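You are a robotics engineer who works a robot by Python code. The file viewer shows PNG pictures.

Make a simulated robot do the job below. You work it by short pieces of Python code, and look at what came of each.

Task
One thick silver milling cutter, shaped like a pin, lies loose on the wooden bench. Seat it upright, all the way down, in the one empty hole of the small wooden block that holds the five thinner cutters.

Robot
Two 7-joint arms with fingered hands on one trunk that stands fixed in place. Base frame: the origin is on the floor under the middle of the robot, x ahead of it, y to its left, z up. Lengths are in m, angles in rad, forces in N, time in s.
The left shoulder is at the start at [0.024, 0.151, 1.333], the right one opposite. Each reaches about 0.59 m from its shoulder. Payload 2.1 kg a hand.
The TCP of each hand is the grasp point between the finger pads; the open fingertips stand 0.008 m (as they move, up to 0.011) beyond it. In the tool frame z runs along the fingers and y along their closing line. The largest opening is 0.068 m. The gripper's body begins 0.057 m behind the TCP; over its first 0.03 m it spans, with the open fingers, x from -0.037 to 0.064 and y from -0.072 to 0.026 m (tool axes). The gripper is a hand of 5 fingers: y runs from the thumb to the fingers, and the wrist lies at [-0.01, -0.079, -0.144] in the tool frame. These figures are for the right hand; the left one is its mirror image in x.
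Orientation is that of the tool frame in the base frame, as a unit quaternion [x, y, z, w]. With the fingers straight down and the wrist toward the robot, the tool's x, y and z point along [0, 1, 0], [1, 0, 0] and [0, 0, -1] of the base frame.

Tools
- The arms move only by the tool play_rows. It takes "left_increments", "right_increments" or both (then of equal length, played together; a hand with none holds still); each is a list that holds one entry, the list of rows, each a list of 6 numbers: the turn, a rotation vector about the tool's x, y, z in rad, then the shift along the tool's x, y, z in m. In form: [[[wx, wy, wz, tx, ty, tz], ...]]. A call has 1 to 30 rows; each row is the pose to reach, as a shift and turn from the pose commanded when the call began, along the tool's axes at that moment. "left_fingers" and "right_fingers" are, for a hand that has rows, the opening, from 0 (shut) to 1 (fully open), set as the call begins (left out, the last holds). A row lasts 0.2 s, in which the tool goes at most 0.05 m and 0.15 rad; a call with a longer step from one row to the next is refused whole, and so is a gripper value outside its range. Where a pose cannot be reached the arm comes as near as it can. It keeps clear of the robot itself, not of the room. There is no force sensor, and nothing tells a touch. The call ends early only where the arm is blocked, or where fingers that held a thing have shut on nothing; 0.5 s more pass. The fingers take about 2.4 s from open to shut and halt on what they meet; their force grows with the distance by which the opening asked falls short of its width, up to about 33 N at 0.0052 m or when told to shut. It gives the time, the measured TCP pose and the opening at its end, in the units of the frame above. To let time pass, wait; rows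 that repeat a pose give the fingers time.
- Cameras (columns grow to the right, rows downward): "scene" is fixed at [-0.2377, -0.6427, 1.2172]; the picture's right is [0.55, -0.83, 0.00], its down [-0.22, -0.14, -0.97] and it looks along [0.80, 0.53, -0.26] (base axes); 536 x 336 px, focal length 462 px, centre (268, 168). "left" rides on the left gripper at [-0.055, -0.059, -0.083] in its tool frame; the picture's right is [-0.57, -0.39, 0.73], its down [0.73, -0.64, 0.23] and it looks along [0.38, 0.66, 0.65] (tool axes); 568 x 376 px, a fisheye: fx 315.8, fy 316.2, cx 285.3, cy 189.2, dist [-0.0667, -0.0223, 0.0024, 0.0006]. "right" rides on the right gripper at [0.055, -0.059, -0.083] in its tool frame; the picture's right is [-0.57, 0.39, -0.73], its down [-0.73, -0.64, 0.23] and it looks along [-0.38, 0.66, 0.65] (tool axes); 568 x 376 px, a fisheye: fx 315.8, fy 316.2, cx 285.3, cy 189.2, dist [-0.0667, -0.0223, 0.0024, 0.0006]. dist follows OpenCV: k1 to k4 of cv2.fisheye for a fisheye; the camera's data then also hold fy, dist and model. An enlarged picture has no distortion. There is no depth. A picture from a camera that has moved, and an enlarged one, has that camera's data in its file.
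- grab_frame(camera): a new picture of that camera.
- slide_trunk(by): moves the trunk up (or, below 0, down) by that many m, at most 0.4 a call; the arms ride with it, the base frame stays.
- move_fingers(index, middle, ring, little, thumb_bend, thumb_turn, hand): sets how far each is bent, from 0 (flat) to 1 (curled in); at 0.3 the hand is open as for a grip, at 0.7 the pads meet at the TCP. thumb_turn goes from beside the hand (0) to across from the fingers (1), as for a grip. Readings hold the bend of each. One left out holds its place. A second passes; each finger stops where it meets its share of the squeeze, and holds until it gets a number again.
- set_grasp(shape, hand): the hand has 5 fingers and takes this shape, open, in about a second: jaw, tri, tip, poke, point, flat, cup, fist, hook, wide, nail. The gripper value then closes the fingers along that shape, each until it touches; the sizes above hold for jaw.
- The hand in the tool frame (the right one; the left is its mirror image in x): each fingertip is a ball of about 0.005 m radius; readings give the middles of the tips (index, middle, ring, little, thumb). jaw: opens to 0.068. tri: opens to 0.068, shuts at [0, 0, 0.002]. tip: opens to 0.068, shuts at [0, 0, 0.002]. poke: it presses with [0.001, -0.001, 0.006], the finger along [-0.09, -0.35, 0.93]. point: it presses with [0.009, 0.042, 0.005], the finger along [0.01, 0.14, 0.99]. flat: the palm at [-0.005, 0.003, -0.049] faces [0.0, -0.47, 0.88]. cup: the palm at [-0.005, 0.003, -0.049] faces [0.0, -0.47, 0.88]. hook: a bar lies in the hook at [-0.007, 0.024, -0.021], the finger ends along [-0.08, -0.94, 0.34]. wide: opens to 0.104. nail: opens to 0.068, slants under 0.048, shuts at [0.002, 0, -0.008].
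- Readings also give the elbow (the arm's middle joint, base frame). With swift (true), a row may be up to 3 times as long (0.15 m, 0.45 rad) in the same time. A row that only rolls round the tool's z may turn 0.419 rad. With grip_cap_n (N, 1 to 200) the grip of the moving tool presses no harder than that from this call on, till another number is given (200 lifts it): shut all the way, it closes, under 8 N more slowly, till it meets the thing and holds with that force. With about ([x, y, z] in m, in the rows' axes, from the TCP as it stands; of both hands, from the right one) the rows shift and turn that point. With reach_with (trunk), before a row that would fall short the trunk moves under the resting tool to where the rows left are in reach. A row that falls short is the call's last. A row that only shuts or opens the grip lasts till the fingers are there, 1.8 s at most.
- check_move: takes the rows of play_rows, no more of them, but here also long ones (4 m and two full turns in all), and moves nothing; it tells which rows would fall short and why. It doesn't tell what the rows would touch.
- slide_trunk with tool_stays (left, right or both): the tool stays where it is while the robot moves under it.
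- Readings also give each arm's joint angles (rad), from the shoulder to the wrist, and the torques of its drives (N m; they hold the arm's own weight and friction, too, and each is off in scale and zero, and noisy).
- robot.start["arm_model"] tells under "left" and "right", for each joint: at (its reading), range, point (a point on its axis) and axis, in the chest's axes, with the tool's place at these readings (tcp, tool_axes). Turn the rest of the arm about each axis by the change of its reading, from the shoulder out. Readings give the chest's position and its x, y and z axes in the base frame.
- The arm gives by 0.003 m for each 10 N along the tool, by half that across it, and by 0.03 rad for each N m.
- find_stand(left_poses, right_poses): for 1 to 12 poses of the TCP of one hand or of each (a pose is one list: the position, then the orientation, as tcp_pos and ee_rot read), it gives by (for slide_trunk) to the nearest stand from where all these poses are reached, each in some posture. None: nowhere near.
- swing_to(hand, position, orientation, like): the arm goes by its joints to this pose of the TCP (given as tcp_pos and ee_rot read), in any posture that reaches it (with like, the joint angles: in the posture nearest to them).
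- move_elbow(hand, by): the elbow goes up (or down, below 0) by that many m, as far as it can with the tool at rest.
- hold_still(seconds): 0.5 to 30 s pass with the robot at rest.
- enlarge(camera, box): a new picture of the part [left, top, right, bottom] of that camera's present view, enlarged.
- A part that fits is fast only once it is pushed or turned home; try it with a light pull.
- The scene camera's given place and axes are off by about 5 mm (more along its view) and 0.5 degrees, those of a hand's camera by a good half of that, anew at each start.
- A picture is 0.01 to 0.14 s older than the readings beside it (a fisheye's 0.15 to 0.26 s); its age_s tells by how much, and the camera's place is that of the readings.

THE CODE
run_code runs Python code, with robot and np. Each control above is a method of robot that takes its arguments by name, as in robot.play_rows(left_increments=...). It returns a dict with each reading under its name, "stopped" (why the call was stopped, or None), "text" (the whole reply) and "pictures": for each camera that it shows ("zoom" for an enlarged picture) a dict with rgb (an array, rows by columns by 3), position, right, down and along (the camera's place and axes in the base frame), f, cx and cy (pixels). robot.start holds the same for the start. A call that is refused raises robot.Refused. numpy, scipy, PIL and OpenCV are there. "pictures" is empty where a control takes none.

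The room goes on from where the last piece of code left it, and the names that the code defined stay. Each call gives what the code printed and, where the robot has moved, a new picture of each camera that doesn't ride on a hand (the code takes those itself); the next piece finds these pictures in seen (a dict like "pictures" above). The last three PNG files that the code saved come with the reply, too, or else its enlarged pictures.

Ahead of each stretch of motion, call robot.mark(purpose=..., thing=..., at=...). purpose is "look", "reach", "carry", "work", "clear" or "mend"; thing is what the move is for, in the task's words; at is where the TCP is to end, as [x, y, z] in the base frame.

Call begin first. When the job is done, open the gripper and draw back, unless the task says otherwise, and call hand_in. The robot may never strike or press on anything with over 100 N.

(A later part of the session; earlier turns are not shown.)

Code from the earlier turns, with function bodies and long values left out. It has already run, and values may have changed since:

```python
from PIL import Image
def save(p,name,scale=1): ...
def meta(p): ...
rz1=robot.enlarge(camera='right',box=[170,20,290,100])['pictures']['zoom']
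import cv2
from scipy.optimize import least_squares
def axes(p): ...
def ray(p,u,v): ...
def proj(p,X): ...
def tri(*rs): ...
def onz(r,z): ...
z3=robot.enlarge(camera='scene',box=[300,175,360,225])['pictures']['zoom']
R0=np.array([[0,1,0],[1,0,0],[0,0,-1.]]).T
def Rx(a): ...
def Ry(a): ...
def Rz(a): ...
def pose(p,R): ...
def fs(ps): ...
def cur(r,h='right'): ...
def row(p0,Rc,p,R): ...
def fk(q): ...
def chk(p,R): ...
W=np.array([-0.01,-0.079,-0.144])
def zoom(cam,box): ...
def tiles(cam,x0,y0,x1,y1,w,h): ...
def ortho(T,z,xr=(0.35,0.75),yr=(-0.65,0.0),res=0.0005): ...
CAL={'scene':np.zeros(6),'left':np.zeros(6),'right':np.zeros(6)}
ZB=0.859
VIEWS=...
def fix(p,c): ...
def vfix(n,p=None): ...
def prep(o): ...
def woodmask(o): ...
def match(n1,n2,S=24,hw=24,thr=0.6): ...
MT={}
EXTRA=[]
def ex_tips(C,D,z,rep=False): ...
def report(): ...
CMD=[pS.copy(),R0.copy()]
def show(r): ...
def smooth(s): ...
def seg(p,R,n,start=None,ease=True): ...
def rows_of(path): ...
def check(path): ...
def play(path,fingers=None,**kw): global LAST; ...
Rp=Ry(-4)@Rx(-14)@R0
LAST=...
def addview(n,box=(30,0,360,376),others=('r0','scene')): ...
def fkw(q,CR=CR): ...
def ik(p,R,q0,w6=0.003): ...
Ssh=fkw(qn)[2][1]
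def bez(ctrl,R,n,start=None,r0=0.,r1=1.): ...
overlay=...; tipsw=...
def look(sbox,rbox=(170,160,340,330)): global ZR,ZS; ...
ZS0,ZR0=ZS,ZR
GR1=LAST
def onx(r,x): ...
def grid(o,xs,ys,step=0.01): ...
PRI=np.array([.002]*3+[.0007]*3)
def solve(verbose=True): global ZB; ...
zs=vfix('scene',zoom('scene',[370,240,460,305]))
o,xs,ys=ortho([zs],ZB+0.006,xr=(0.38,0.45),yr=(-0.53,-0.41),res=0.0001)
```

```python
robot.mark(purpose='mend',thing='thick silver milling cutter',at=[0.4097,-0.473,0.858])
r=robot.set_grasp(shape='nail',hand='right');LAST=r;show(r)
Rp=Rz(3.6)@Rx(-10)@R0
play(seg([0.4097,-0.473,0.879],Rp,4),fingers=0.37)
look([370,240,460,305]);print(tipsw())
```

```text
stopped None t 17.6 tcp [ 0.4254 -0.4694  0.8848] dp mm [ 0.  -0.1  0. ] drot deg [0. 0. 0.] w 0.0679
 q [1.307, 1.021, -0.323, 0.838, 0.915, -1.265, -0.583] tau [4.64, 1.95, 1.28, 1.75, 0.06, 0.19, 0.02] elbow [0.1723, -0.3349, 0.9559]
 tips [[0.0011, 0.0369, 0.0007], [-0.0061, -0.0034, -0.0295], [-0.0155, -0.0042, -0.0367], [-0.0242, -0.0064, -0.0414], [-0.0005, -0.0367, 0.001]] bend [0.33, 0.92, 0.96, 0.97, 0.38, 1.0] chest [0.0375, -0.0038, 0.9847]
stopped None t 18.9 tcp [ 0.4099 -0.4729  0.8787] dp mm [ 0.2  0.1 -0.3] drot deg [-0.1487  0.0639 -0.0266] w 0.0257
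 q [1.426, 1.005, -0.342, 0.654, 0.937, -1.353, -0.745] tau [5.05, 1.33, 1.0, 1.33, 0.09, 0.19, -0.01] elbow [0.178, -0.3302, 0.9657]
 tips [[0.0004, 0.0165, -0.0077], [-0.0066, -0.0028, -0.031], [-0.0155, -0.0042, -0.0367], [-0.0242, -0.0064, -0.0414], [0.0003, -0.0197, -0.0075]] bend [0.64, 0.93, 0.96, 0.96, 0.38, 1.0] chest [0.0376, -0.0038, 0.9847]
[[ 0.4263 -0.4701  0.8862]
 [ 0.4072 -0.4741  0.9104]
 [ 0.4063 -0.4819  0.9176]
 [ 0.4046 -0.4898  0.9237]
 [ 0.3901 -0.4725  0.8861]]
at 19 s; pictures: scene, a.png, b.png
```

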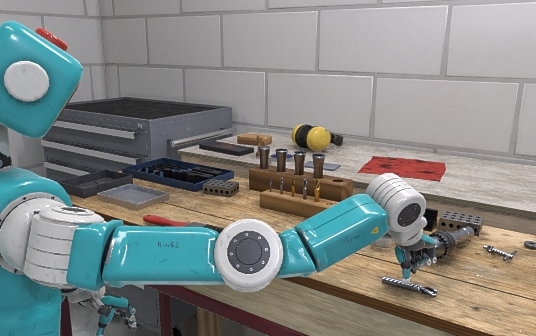

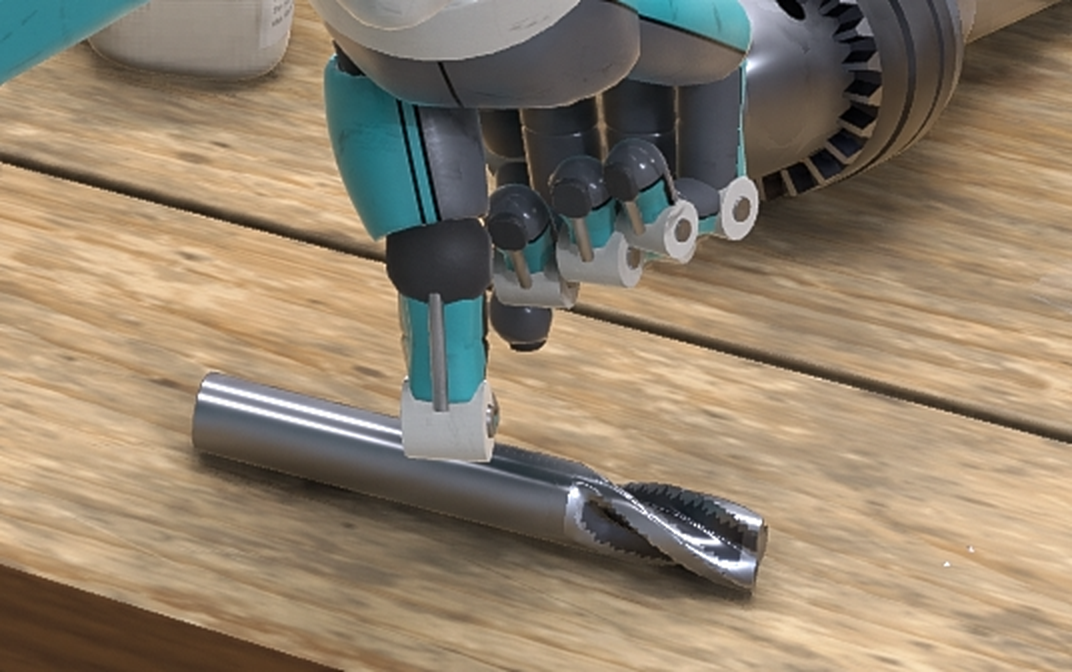

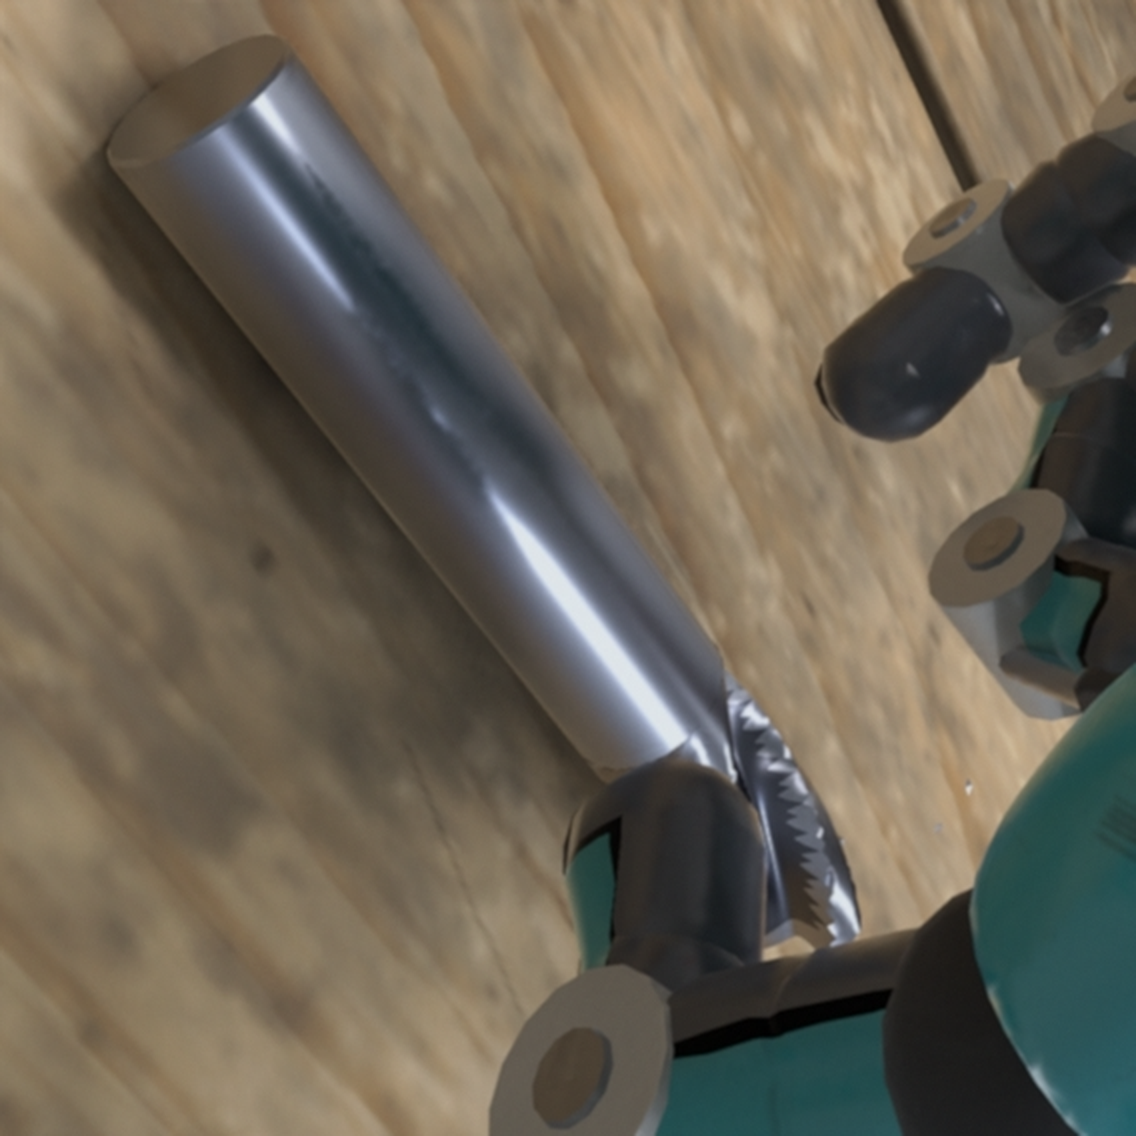

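```python
print('index nail',tri(ray(ZS,527/2,351/2),ray(ZR,820/2,395/2)))
play(seg([0.4105,-0.473,0.8558],Rp,5))
look([370,240,460,305],(170,170,350,350));print(tipsw())
addview('r4',others=('r2','r3'))
```

```text
index nail (array([ 0.4271, -0.4711,  0.8793]), [0.0002, 0.0002])
stopped None t 20.5 tcp [ 0.41   -0.4732  0.8575] dp mm [-0.5 -0.2  1.7] drot deg [ 0.0178 -0.0924 -0.012 ] w 0.0257
 q [1.328, 1.007, -0.311, 0.67, 0.972, -1.295, -0.747] tau [2.79, 0.66, -0.03, 0.2, -0.1, -0.54, -0.04] elbow [0.1762, -0.3307, 0.9548]
 tips [[0.0016, 0.0163, -0.0075], [-0.0066, -0.0028, -0.031], [-0.0155, -0.0042, -0.0367], [-0.0242, -0.0064, -0.0414], [0.0002, -0.0181, -0.0082]] bend [0.64, 0.93, 0.96, 0.96, 0.42, 1.0] chest [0.038, -0.0014, 0.984]
[[ 0.4261 -0.4693  0.8646]
 [ 0.4072 -0.4745  0.8892]
 [ 0.4063 -0.4823  0.8963]
 [ 0.4046 -0.4902  0.9025]
 [ 0.3918 -0.4727  0.8655]]
r2 r4 105 med err mm [0.0172 0.0226]
r3 r4 113 med err mm [0.019  0.0301]
ZB 0.8605 0.0006 [-0.0015  0.0023  0.0019 -0.0024 -0.0061 -0.0058]
  r2 true-read rot mrad [ 0.7215 -0.9469 -1.2829] pos mm [0.0304 0.1761 1.04  ]
  r3 true-read rot mrad [-0.5099  0.0908 -0.8975] pos mm [ 0.1725 -0.5836 -0.9852]
  r4 true-read rot mrad [-0.3373  0.0355 -0.3825] pos mm [-0.5574 -0.02   -0.4297]
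at 20 s; pictures: scene, a.png, b.png
```

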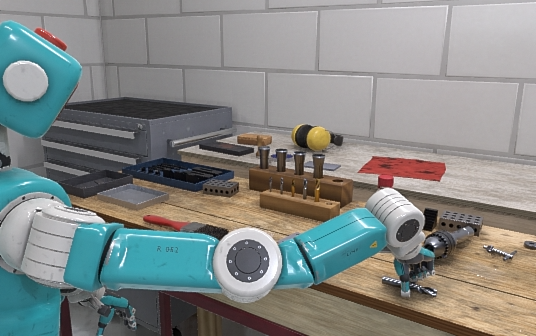

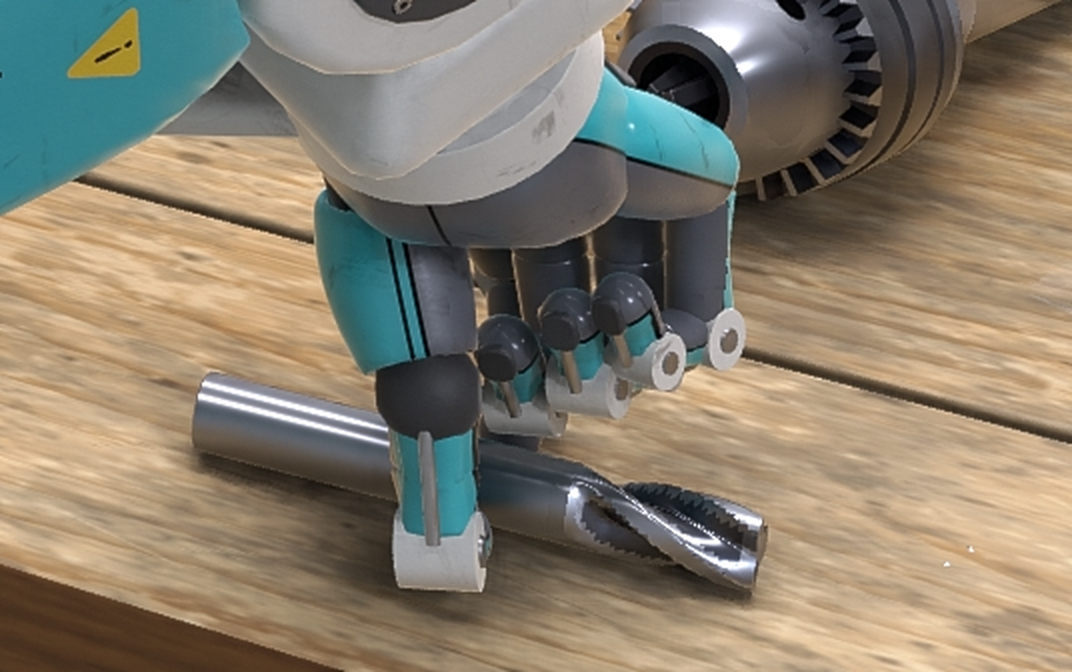

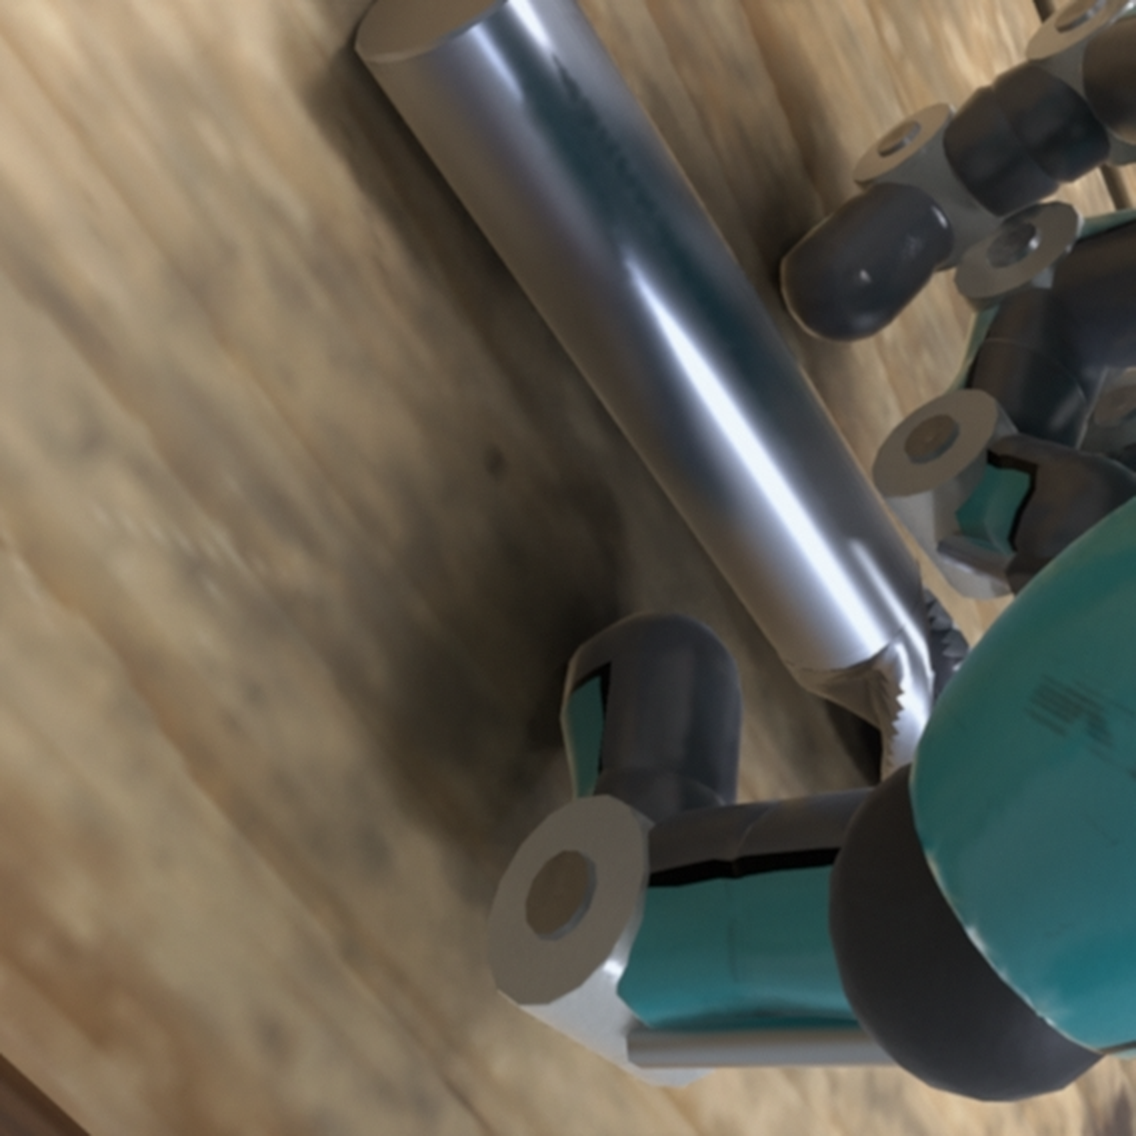

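```python
play([(CMD[0],CMD[1])],fingers=0,grip_cap_n=5)
look([370,240,460,305],(170,150,350,340));print(tipsw())
```

```text
stopped None t 22.8 tcp [ 0.4094 -0.4726  0.8566] dp mm [-1.1  0.4  0.8] drot deg [ 0.0127  0.069  -0.0261] w 0.0068
 q [1.326, 1.007, -0.311, 0.668, 0.972, -1.295, -0.749] tau [3.18, 0.63, -0.08, 0.65, -0.11, -0.31, 0.0] elbow [0.1762, -0.3307, 0.9548]
 tips [[0.0034, 0.0049, -0.0076], [-0.0064, -0.0034, -0.034], [-0.0158, -0.0047, -0.0386], [-0.0247, -0.0061, -0.0426], [0.0005, -0.0135, -0.0092]] bend [0.76, 0.96, 0.98, 0.99, 0.5, 1.0] chest [0.0378, -0.0014, 0.9839]
[[ 0.414  -0.4676  0.8635]
 [ 0.4061 -0.4732  0.8912]
 [ 0.4053 -0.4817  0.8974]
 [ 0.4044 -0.4899  0.9028]
 [ 0.3958 -0.4714  0.8656]]
at 23 s; pictures: scene, a.png, b.png
```

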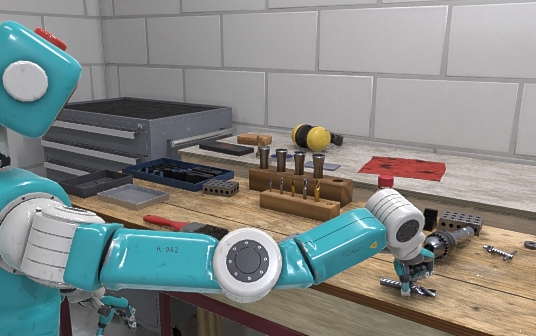

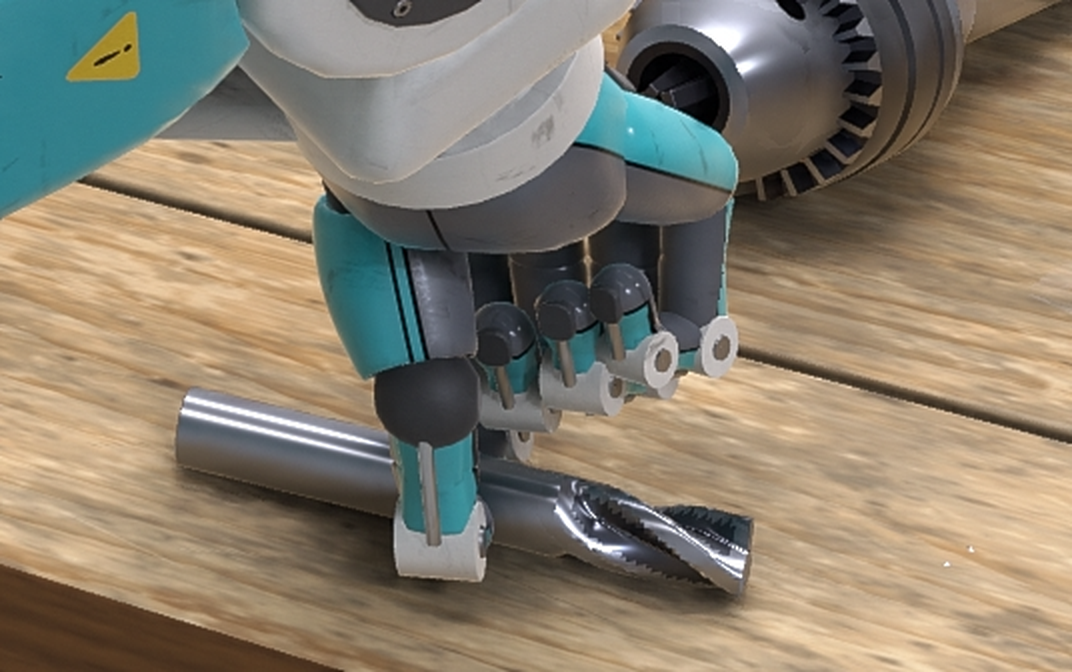

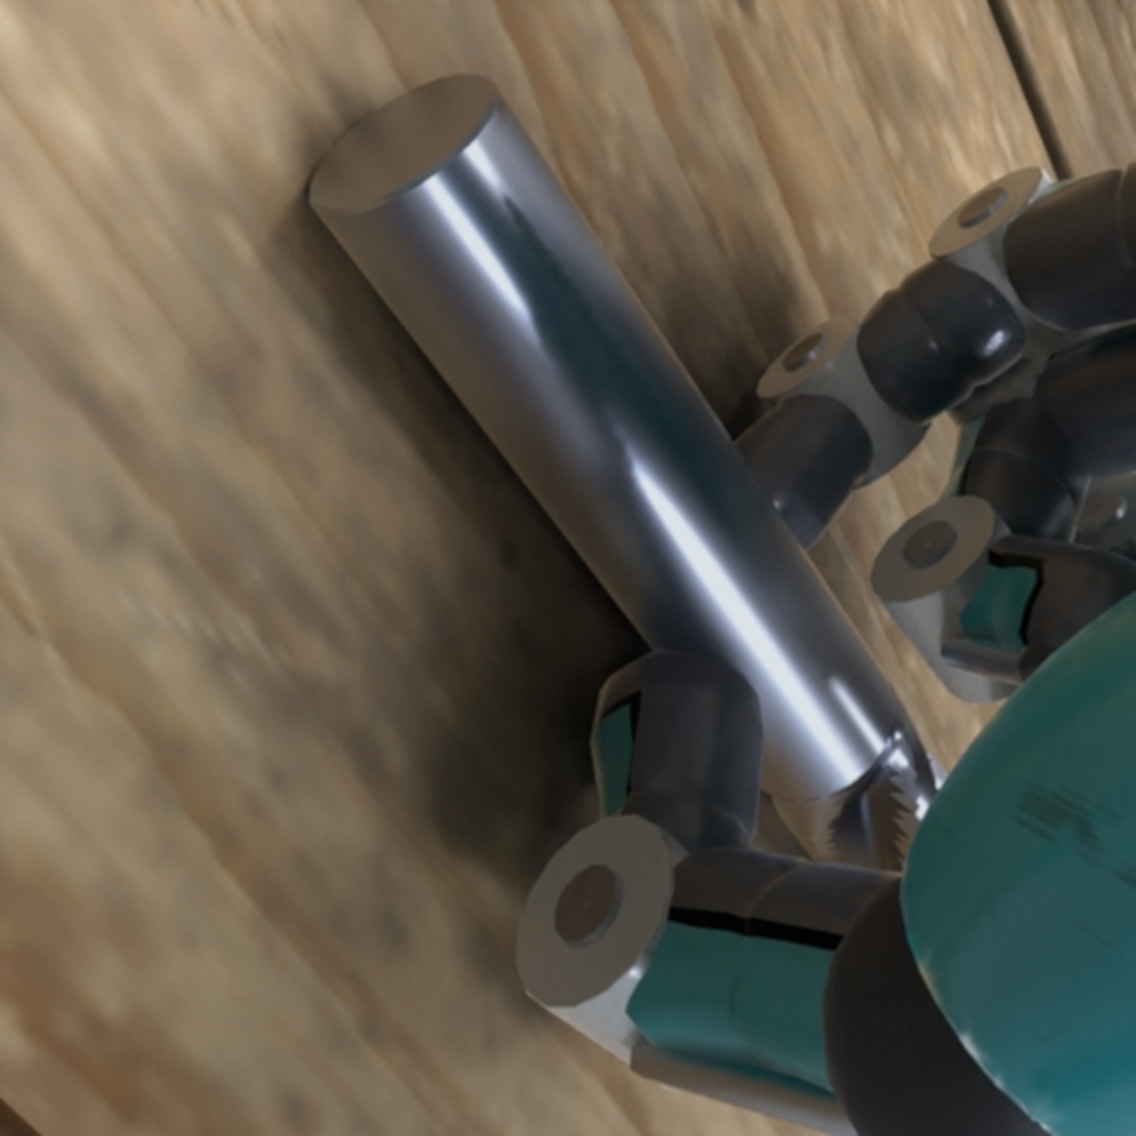

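```python
GR2=LAST;ZS0,ZR0=ZS,ZR
robot.mark(purpose='carry',thing='thick silver milling cutter',at=[0.415,-0.315,0.857])
play(seg(CMD[0]+[0,0,0.018],Rp,4))
look([370,240,460,305],(170,150,350,340));print(tipsw())
```

```text
stopped None t 24.2 tcp [ 0.412  -0.4736  0.8731] dp mm [ 1.5 -0.6 -0.7] drot deg [ 0.0127  0.069  -0.0261] w 0.0049
 q [1.405, 1.002, -0.332, 0.653, 0.941, -1.337, -0.749] tau [4.49, 1.77, 1.13, 2.09, 0.14, 0.21, 0.05] elbow [0.1788, -0.3303, 0.9645]
 tips [[0.0032, 0.0037, -0.0071], [-0.0068, -0.0014, -0.0349], [-0.0158, -0.0041, -0.0408], [-0.0242, -0.0051, -0.0452], [0.0012, -0.0142, -0.0074]] bend [0.75, 0.97, 0.99, 1.0, 0.5, 1.0] chest [0.0378, -0.0022, 0.9836]
[[ 0.4154 -0.469   0.8795]
 [ 0.4107 -0.4743  0.9087]
 [ 0.4085 -0.4823  0.916 ]
 [ 0.408  -0.4899  0.9218]
 [ 0.3977 -0.472   0.8802]]
at 24 s; pictures: scene, a.png, b.png
```

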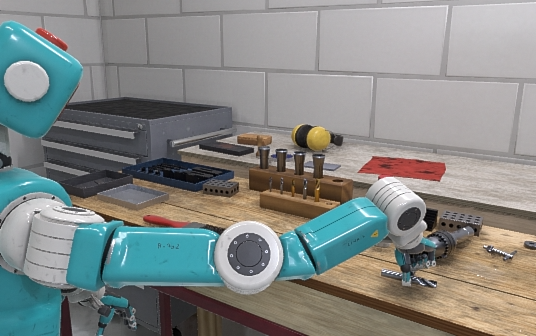

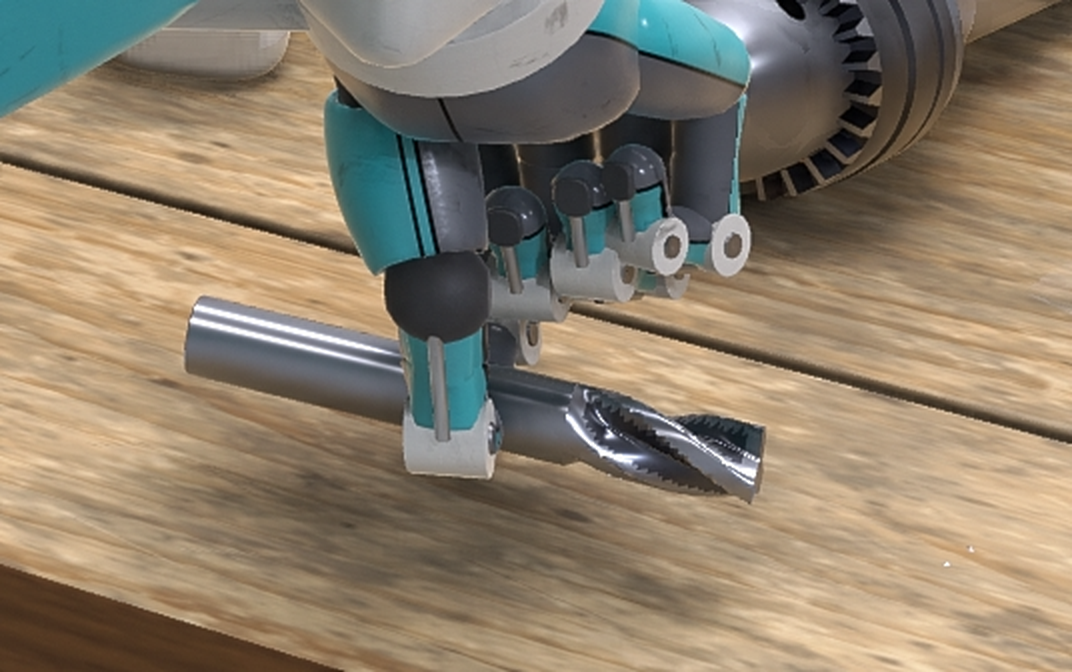

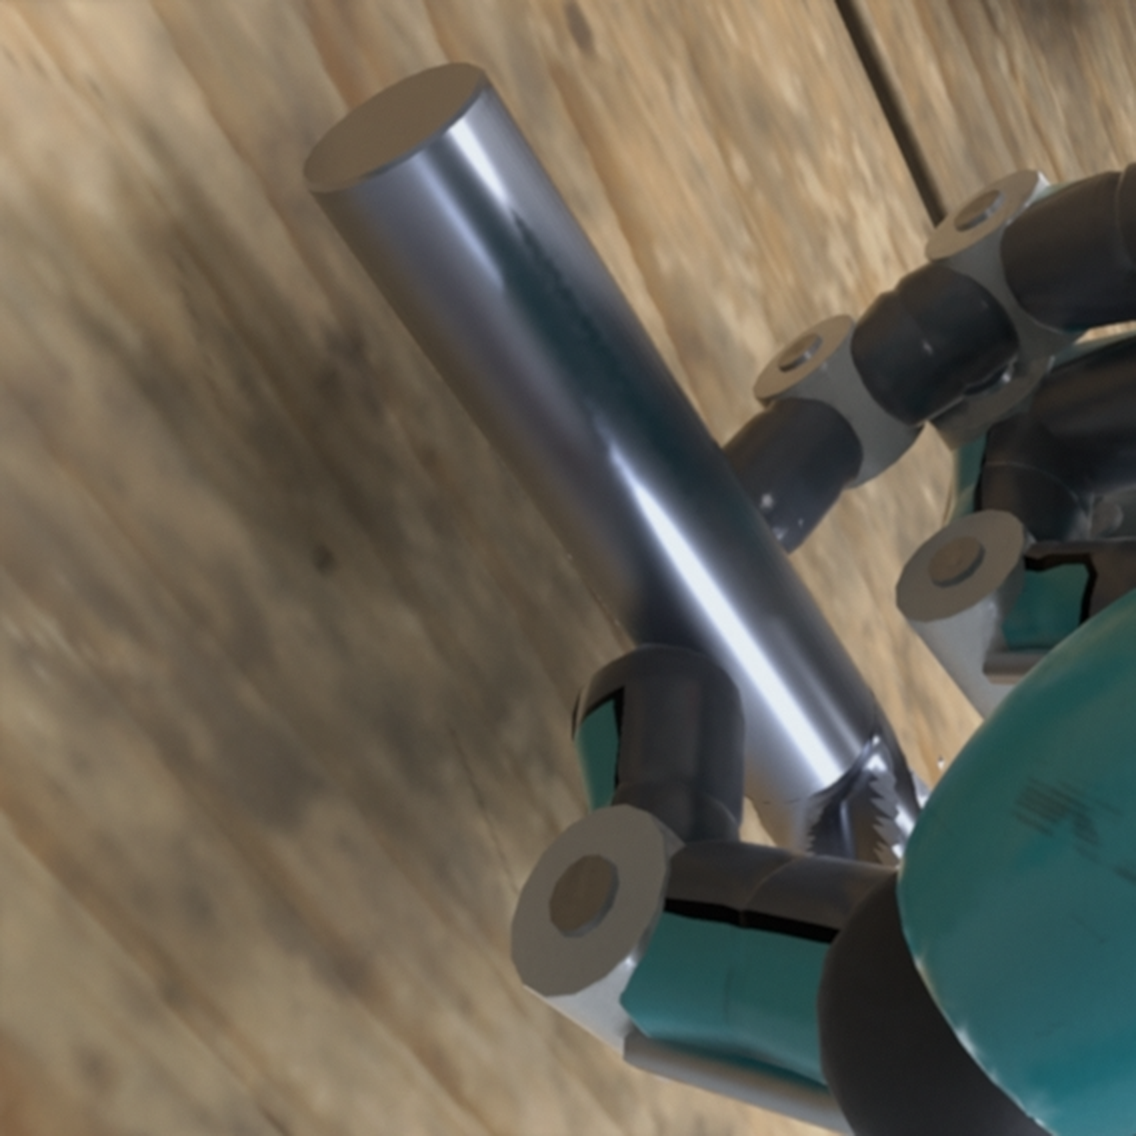

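```python
pL,RL=cur(LAST)
A_=tri(ray(ZS,194/2,336/2),ray(ZR,396/2,127/2));print('shank end',A_, RL.T@(A_[0]-pL))
B_=onz(ray(ZS,759/2,463/2),A_[0][2]);print('tip',B_,RL.T@(B_-pL),np.linalg.norm(B_-A_[0]))
for yaw,y,t in [(86,-0.311,10),(86,-0.311,14),(82,-0.311,10),(90,-0.305,14)]:
    R1=Rz(yaw)@Rx(-10)@R0;P1=np.array([0.409,y,0.857]);fl=Rz(yaw)@np.array([0,-1,0.])
    R2=Rz(yaw-180)@Rx(-t)@R0;P2=P1+0.022*fl+[0,-0.007,0]
    up=np.array([0,0,0.025])
    print(yaw,y,t)
    tx=robot.check_move(right_increments=rows_of([(P1+up,R1),(P1,R1),(P1+up,R1),(P1+up,Rz(yaw-90)@Rx(-10)@R0),(P2+up,R2),(P2,R2)]))['text'];print(tx.split('\n')[0])
```

```text
shank end (array([ 0.4032, -0.4286,  0.8802]), [0.0004, 0.0004]) [ 0.0435 -0.006  -0.0149]
tip [ 0.4112 -0.5087  0.8802] [-0.0357 -0.003  -0.0009] 0.08050897073041272
86 -0.311 10
every row is in reach
86 -0.311 14
every row is in reach
82 -0.311 10
every row is in reach
90 -0.305 14
every row is in reach
at 24 s; pictures: scene
```

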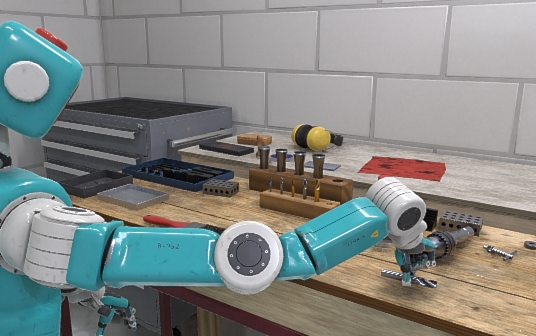

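```python
R1=Rz(85)@Rx(-10)@R0;P1=np.array([0.415,-0.308,0.857])
robot.mark(purpose='carry',thing='thick silver milling cutter',at=P1.tolist())
path=bez([[0.411,-0.44,0.89],[0.415,-0.308,0.89],[0.415,-0.308,0.888],[0.415,-0.308,0.872],P1],R1,22,r0=0.0,r1=0.75)
if check(path):
    play(path)
    look([290,220,390,290],(170,150,350,340));print(tipsw())
```

```text
every row is in reach
right fingertips at the last pose, as now bent (base frame): [[0.411, -0.305, 0.863], [0.414, -0.31, 0.892], [0.423, -0.313, 0.9], [0.43, -0.314, 0.905], [0.411, -0.322, 0.864]]
stopped None t 28.7 tcp [ 0.4139 -0.308   0.858 ] dp mm [-1.1  0.   1. ] drot deg [-0.1309 -0.217  -0.1887] w 0.0044
 q [1.36, 0.785, -0.349, 0.777, 1.349, -1.899, -1.655] tau [5.05, 1.05, 0.55, 1.07, -0.02, -0.15, 0.02] elbow [0.2112, -0.2986, 0.9458]
 tips [[0.0028, 0.0032, -0.008], [-0.0046, -0.001, -0.0372], [-0.0161, -0.0029, -0.0417], [-0.024, -0.0039, -0.0449], [0.0012, -0.0142, -0.0074]] bend [0.76, 0.99, 1.0, 1.0, 0.5, 1.0] chest [0.0383, -0.0021, 0.9833]
[[ 0.41   -0.3044  0.8654]
 [ 0.4117 -0.3087  0.8954]
 [ 0.4221 -0.3116  0.9019]
 [ 0.4291 -0.3132  0.9065]
 [ 0.4101 -0.3219  0.8651]]
at 29 s; pictures: scene, a.png, b.png
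```

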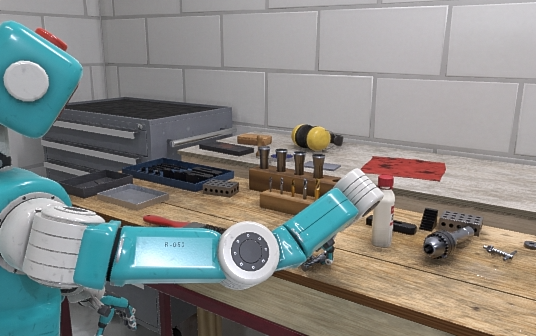

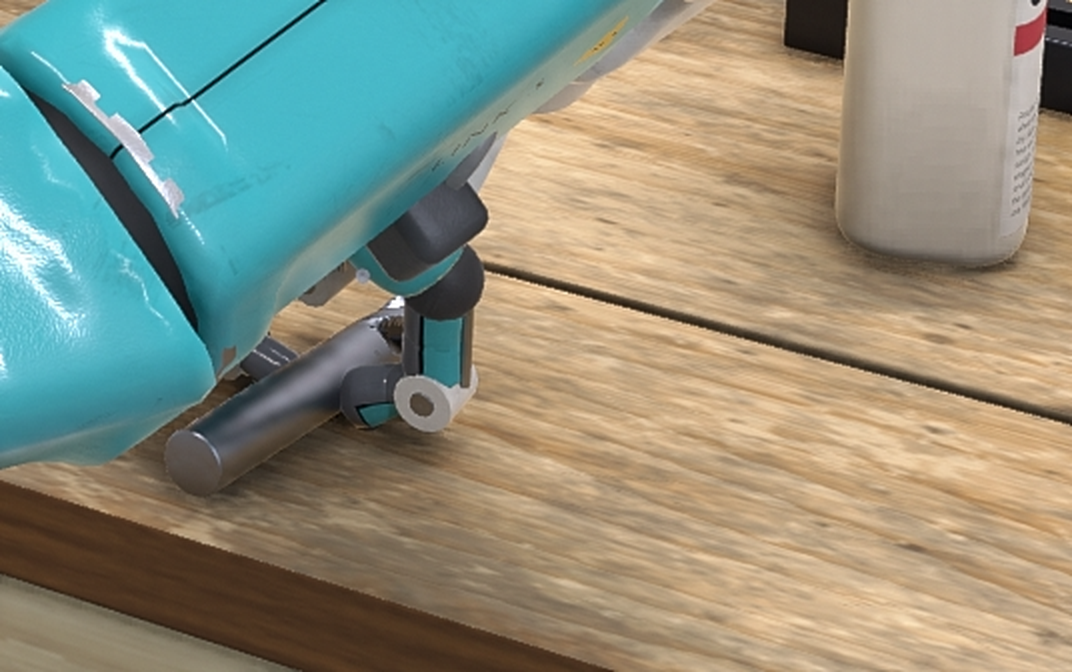

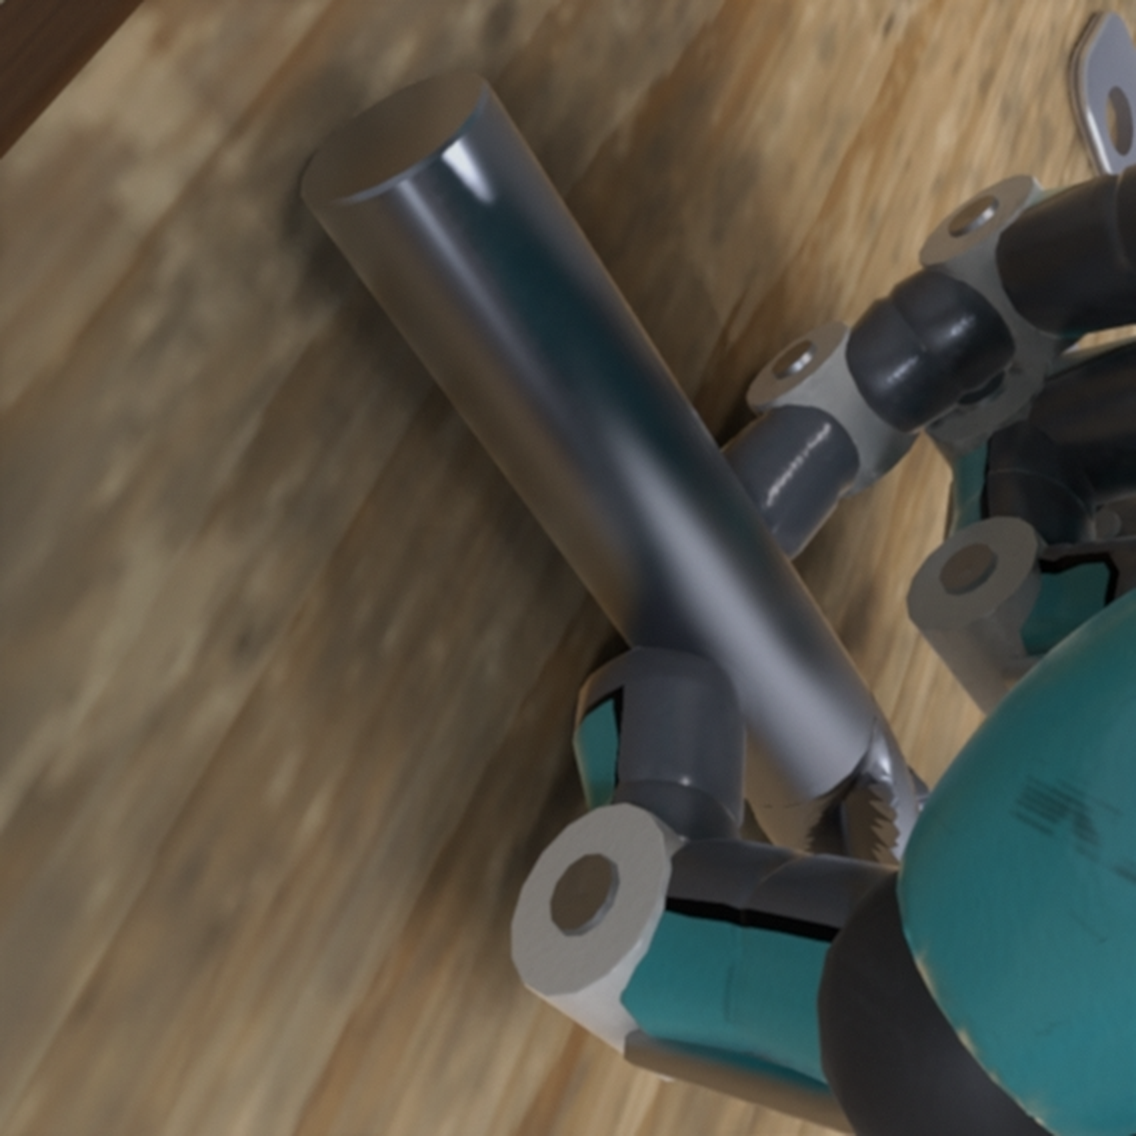

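```python
print('shank end',tri(ray(ZS,193/2,462/2),ray(ZR,393/2,135/2)))
robot.mark(purpose='clear',thing='thick silver milling cutter',at=[0.415,-0.308,0.882])
play([(CMD[0]+[0,0,0.0005],CMD[1])],fingers=0.37)
look([290,220,390,290],(170,150,350,340));print(tipsw())
addview('r5',others=('r0','r1'))
o,xs,ys=ortho(vfix('r5'),ZB+0.006,xr=(0.355,0.465),yr=(-0.36,-0.26),res=0.0001);Image.fromarray(grid(o,xs,ys)).save('c.png')
```

```text
shank end (array([ 0.3662, -0.3118,  0.8693]), [0.0, 0.0])
stopped None t 30.1 tcp [ 0.4138 -0.3075  0.8579] dp mm [-1.2  0.5  0.4] drot deg [-0.0119 -0.1079 -0.1792] w 0.0348
 q [1.36, 0.784, -0.349, 0.775, 1.349, -1.899, -1.655] tau [5.11, 1.24, 0.54, 1.08, -0.17, -0.05, -0.04] elbow [0.2112, -0.2986, 0.9458]
 tips [[-0.0004, 0.021, -0.0081], [-0.0052, -0.0024, -0.0311], [-0.0161, -0.0052, -0.0362], [-0.0244, -0.0057, -0.0411], [-0.0006, -0.0223, -0.0081]] bend [0.58, 0.93, 0.95, 0.96, 0.38, 1.0] chest [0.0381, -0.0017, 0.9833]
[[ 0.4147 -0.2865  0.8659]
 [ 0.4132 -0.3099  0.8894]
 [ 0.4228 -0.3135  0.8964]
 [ 0.43   -0.3147  0.9026]
 [ 0.411  -0.3296  0.866 ]]
r0 r5 43 med err mm [0.0267 0.1042]
r1 r5 32 med err mm [0.0345 0.0902]
ZB 0.8604 0.0006 [ 0.0001  0.002   0.0012 -0.0023 -0.0057 -0.0059]
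  r3 true-read rot mrad [-0.6772  0.0574 -0.9448] pos mm [ 0.053  -0.5498 -1.115 ]
  r4 true-read rot mrad [-0.6157  0.102  -0.4066] pos mm [-0.6931  0.0034 -0.5655]
  r5 true-read rot mrad [ 0.0796  0.301  -0.8897] pos mm [1.0774 0.1552 0.6491]
at 30 s; pictures: scene, a.png, b.png, c.png
```

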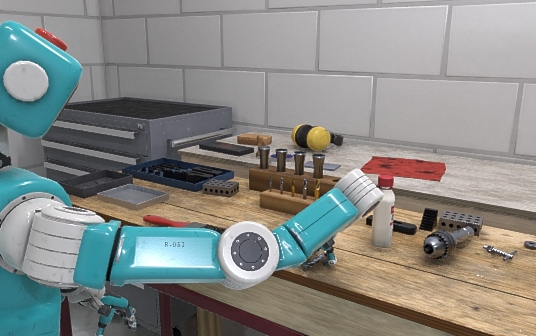

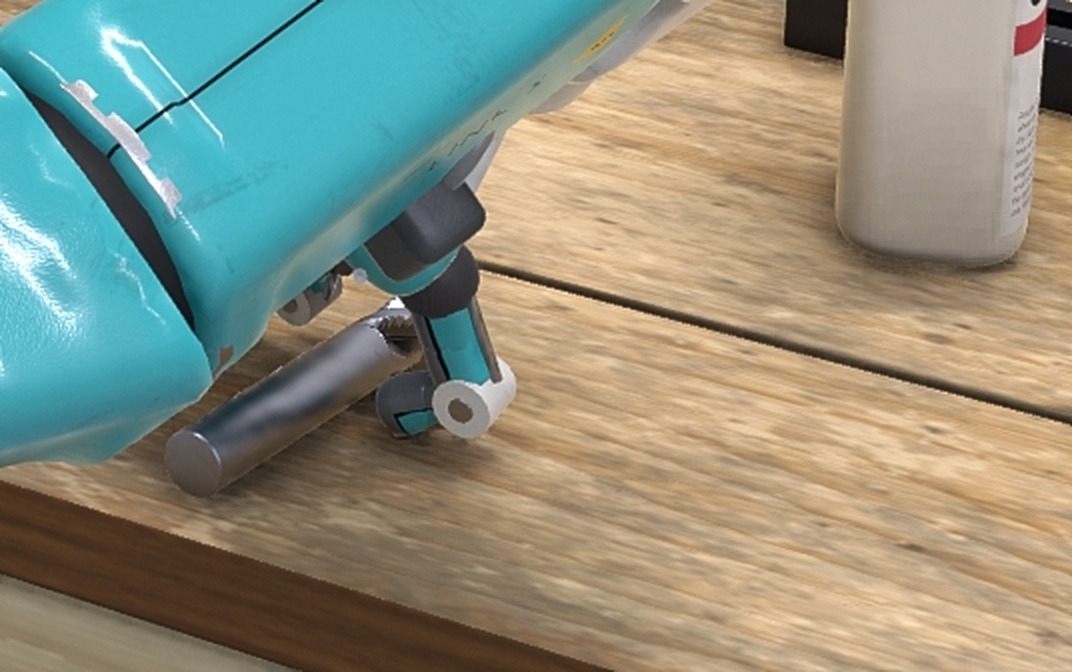

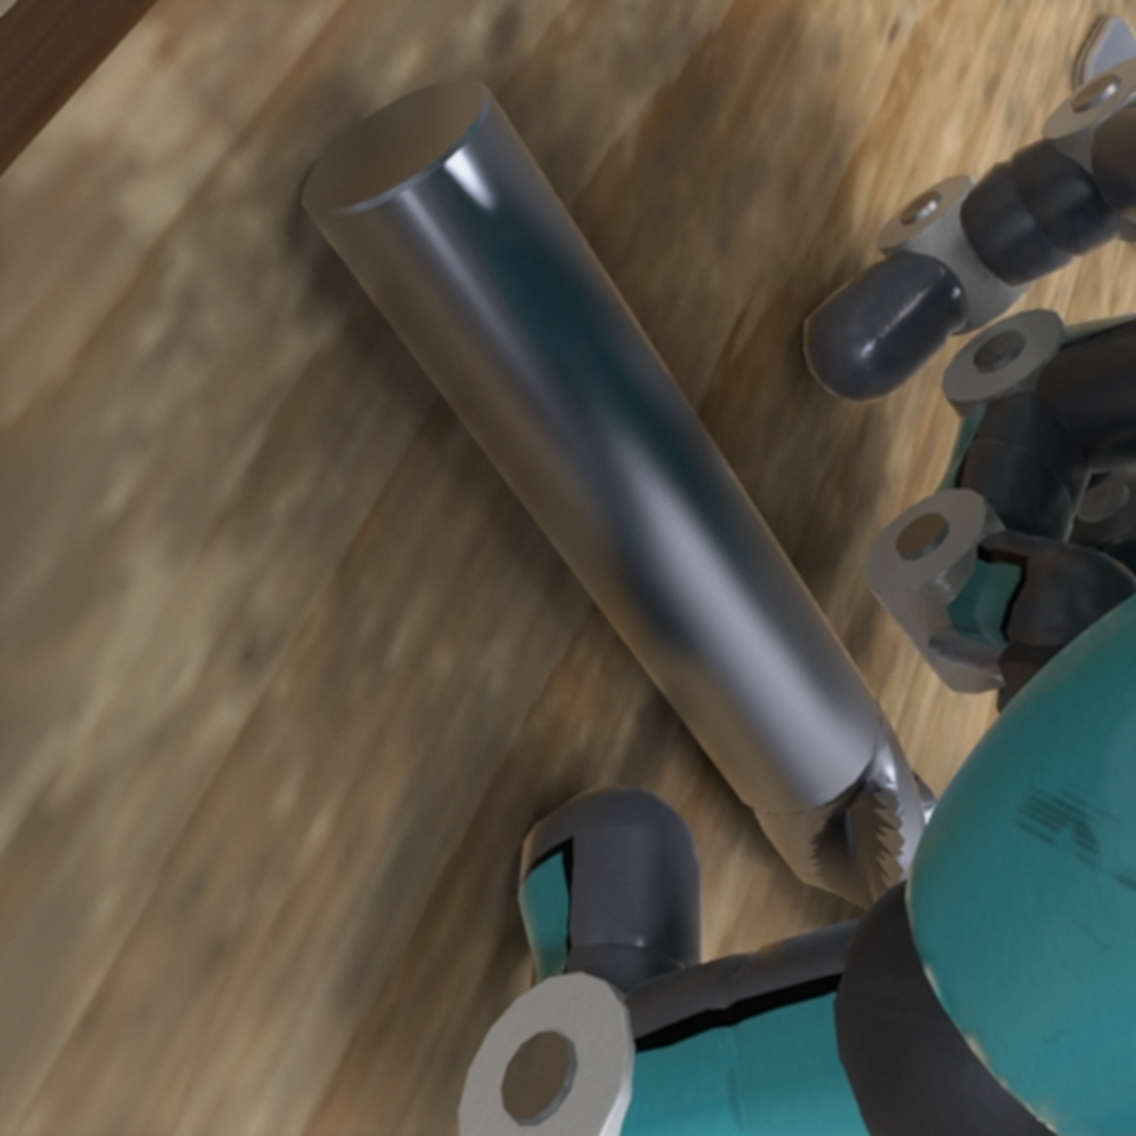

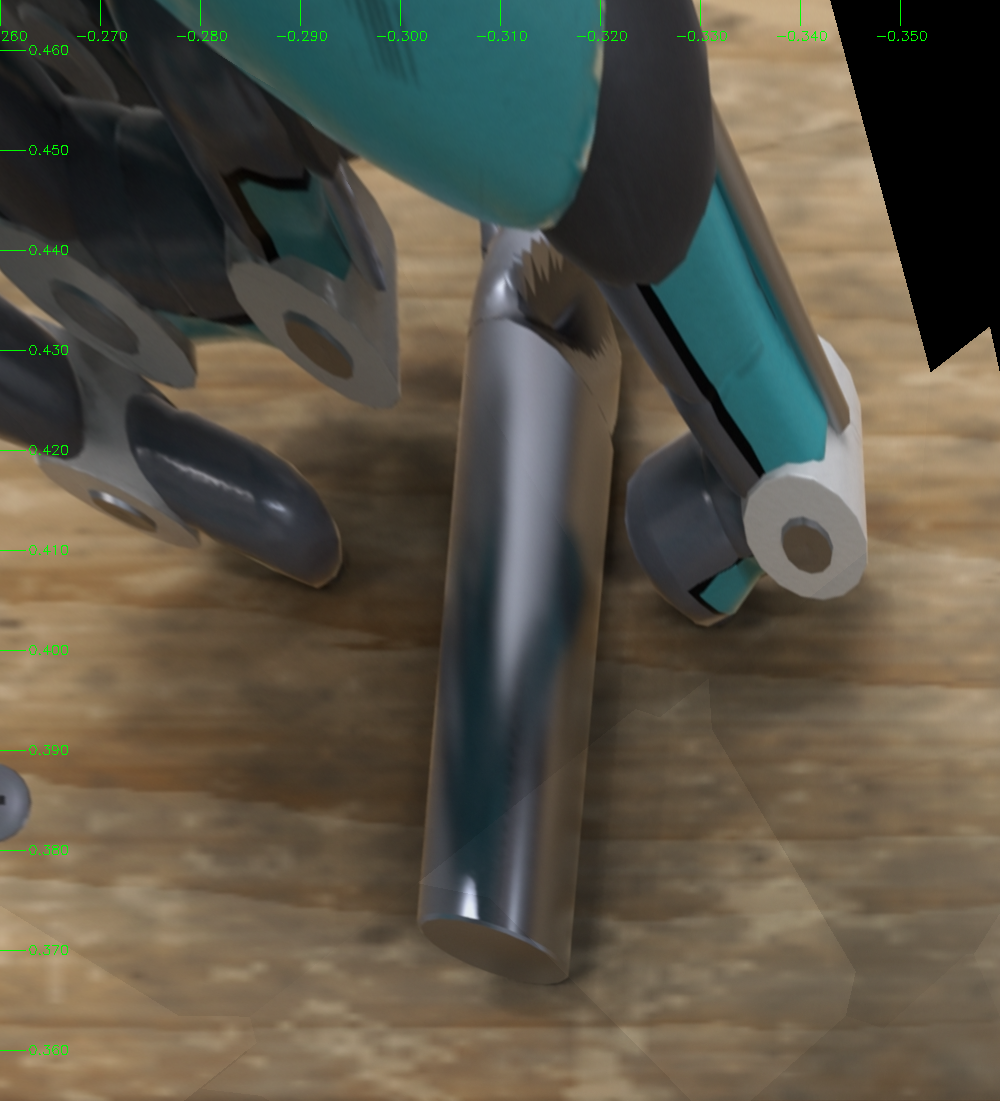

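```python
pL,RL=cur(LAST)
pin=np.array([0.002,-0.0045,-0.0085])
for t in (10,15,20,25,30):
    s_=np.array([-np.cos(np.radians(t)),0,np.sin(np.radians(t))])
    print(t,2*proj(ZR,pL+RL@(pin+0.054*s_)))
report()
HOLE=tri(ray(vfix('scene',z3),526/2,389/2),ray(vfix('r0',rz1),642/2,753/2))[0]
SE=np.array([0.370,-0.3093,0.]);hd=-4.7;fl=Rz(hd)@np.array([1,0,0.])
def Rins(h,t): return Rz(h)@Ry(-90)@Rz(-90)@Rx(-t)@R0
up=np.array([0,0,0.024])
for t in (14,17,20,23):
    R2=Rz(hd-90)@Rx(-t)@R0
    P2=SE+0.0535*fl-R2@np.array([0.002,-0.003,-0.0085]);P2[2]=0.8565
    tx=robot.check_move(right_increments=rows_of([(P1+up,R1),(P1+up,Rz(hd)@Rx(-10)@R0),(P2+up,R2),(P2,R2)]))['text'];print(t,P2,tx.split('\n')[0], np.linalg.norm(P2+R2@W-Ssh))
    for h in (33,37,41):
        Ri=Rins(h,t);Pi=HOLE+[0,0,0.026]-Ri@pin
        tx=robot.check_move(right_increments=rows_of([(P1+up*3,Rz(hd)@Rx(-10)@R0),(Pi+[-0.1,0,0.06],Ri),(Pi+[0,0,0.035],Ri),(Pi,Ri)]))['text'];print('   ',h,tx.split('\n')[0],np.linalg.norm(Pi+Ri@W-Ssh))
```

```text
10 [1005.5824 1027.093 ]
15 [ 954.6213 1015.5959]
20 [ 904.0895 1002.1212]
25 [854.101  986.8023]
30 [804.7524 969.7569]
hole (array([ 0.6092, -0.2344,  0.8947]), [0.0001, 0.0001])
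cutter shank end [ 0.4248 -0.43    0.8664]
cutter tip [ 0.4243 -0.5111  0.8664]
14 [ 0.4191 -0.3163  0.8565] every row is in reach 0.40618724183610033
    33 every row is in reach 0.4141910714430255
    37 every row is in reach 0.4178037126079803
    41 every row is in reach 0.4223398438311568
17 [ 0.4187 -0.3163  0.8565] every row is in reach 0.413064278167709
    33 every row is in reach 0.41446091619535586
    37 every row is in reach 0.4179880799835675
    41 every row is in reach 0.42243410867550674
20 [ 0.4183 -0.3163  0.8565] every row is in reach 0.4198623513565804
    33 every row is in reach 0.41511150855651
    37 every row is in reach 0.41852668058330256
    41 every row is in reach 0.4228541281463236
23 [ 0.4179 -0.3163  0.8565] every row is in reach 0.4265679288102556
    33 every row is in reach 0.416139285328463
    37 every row is in reach 0.4194166775477856
    41 every row is in reach 0.42359778458806946
at 30 s; pictures: scene
```

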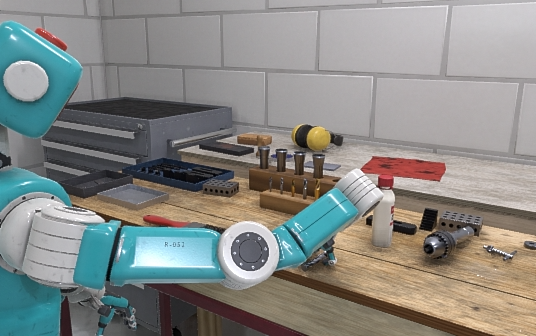

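```python
tt=15
R2=Rz(hd-90)@Rx(-tt)@R0
P2=SE+0.0535*fl-R2@np.array([0.002,-0.0025,-0.0085]);P2[2]=0.8565
v=np.r_[0,0,0.2,0.55,0.85,np.ones(21),0.8,0.5,0.2,0.05];u=np.cumsum(v)/v.sum()
path=[];Pa=CMD[0].copy()
for i in range(30):
    p=Pa+(P2-Pa)*u[i];p[2]=Pa[2]+0.022*smooth(min(1,(i+1)/4))-0.006*smooth(max(0,(i-24)/5))
    path.append((p,Rz(85+(hd-90-85)*u[i])@Rx(-10-(tt-10)*u[i])@R0))
if check(path):
    robot.mark(purpose='reach',thing='thick silver milling cutter',at=P2.tolist())
    play(path)
    look([290,215,390,285],(170,150,380,376));print(tipsw())
    addview('r6',others=('r0','r1'))
    o,xs,ys=ortho(vfix('r6'),ZB+0.006,xr=(0.355,0.465),yr=(-0.36,-0.26),res=0.0001);Image.fromarray(grid(o,xs,ys)).save('c.png')
```

```text
every row is in reach
right fingertips at the last pose, as now bent (base frame): [[0.42, -0.335, 0.88], [0.422, -0.314, 0.904], [0.413, -0.31, 0.913], [0.406, -0.309, 0.919], [0.423, -0.296, 0.88]]
stopped None t 37.3 tcp [ 0.4185 -0.3157  0.8729] dp mm [-0.4973  0.1367 -0.6   ] drot deg [-0.1757 -0.0459 -0.1311] w 0.0229
 q [1.789, 0.613, -1.511, 0.829, 0.927, -2.04, 1.6] tau [6.95, 0.03, 1.29, 0.61, -0.13, -0.07, 0.05] elbow [0.2463, -0.2566, 0.9962]
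 tips [[0.0016, 0.0173, -0.0072], [-0.0059, -0.0018, -0.0318], [-0.0165, -0.0053, -0.0368], [-0.0244, -0.0057, -0.0411], [-0.0007, -0.0168, -0.0082]] bend [0.63, 0.93, 0.95, 0.97, 0.48, 1.0] chest [0.0387, -0.0017, 0.9834]
[[ 0.4204 -0.3332  0.8795]
 [ 0.4211 -0.314   0.9051]
 [ 0.4125 -0.3098  0.9127]
 [ 0.4061 -0.3088  0.9189]
 [ 0.4213 -0.2991  0.881 ]]
r0 r6 125 med err mm [0.0306 0.0715]
r1 r6 138 med err mm [0.0322 0.0562]
ZB 0.8607 0.0005 [-0.0003  0.0022  0.0014 -0.0023 -0.0056 -0.0061]
  r4 true-read rot mrad [-0.4781  0.2479 -0.2552] pos mm [-0.7332 -0.0813 -0.3891]
  r5 true-read rot mrad [-0.024   0.4273 -0.672 ] pos mm [0.9363 0.2255 0.8124]
  r6 true-read rot mrad [-0.5931  1.0255 -1.7954] pos mm [ 0.0513  0.6796 -0.6138]
at 37 s; pictures: scene, a.png, b.png, c.png
```

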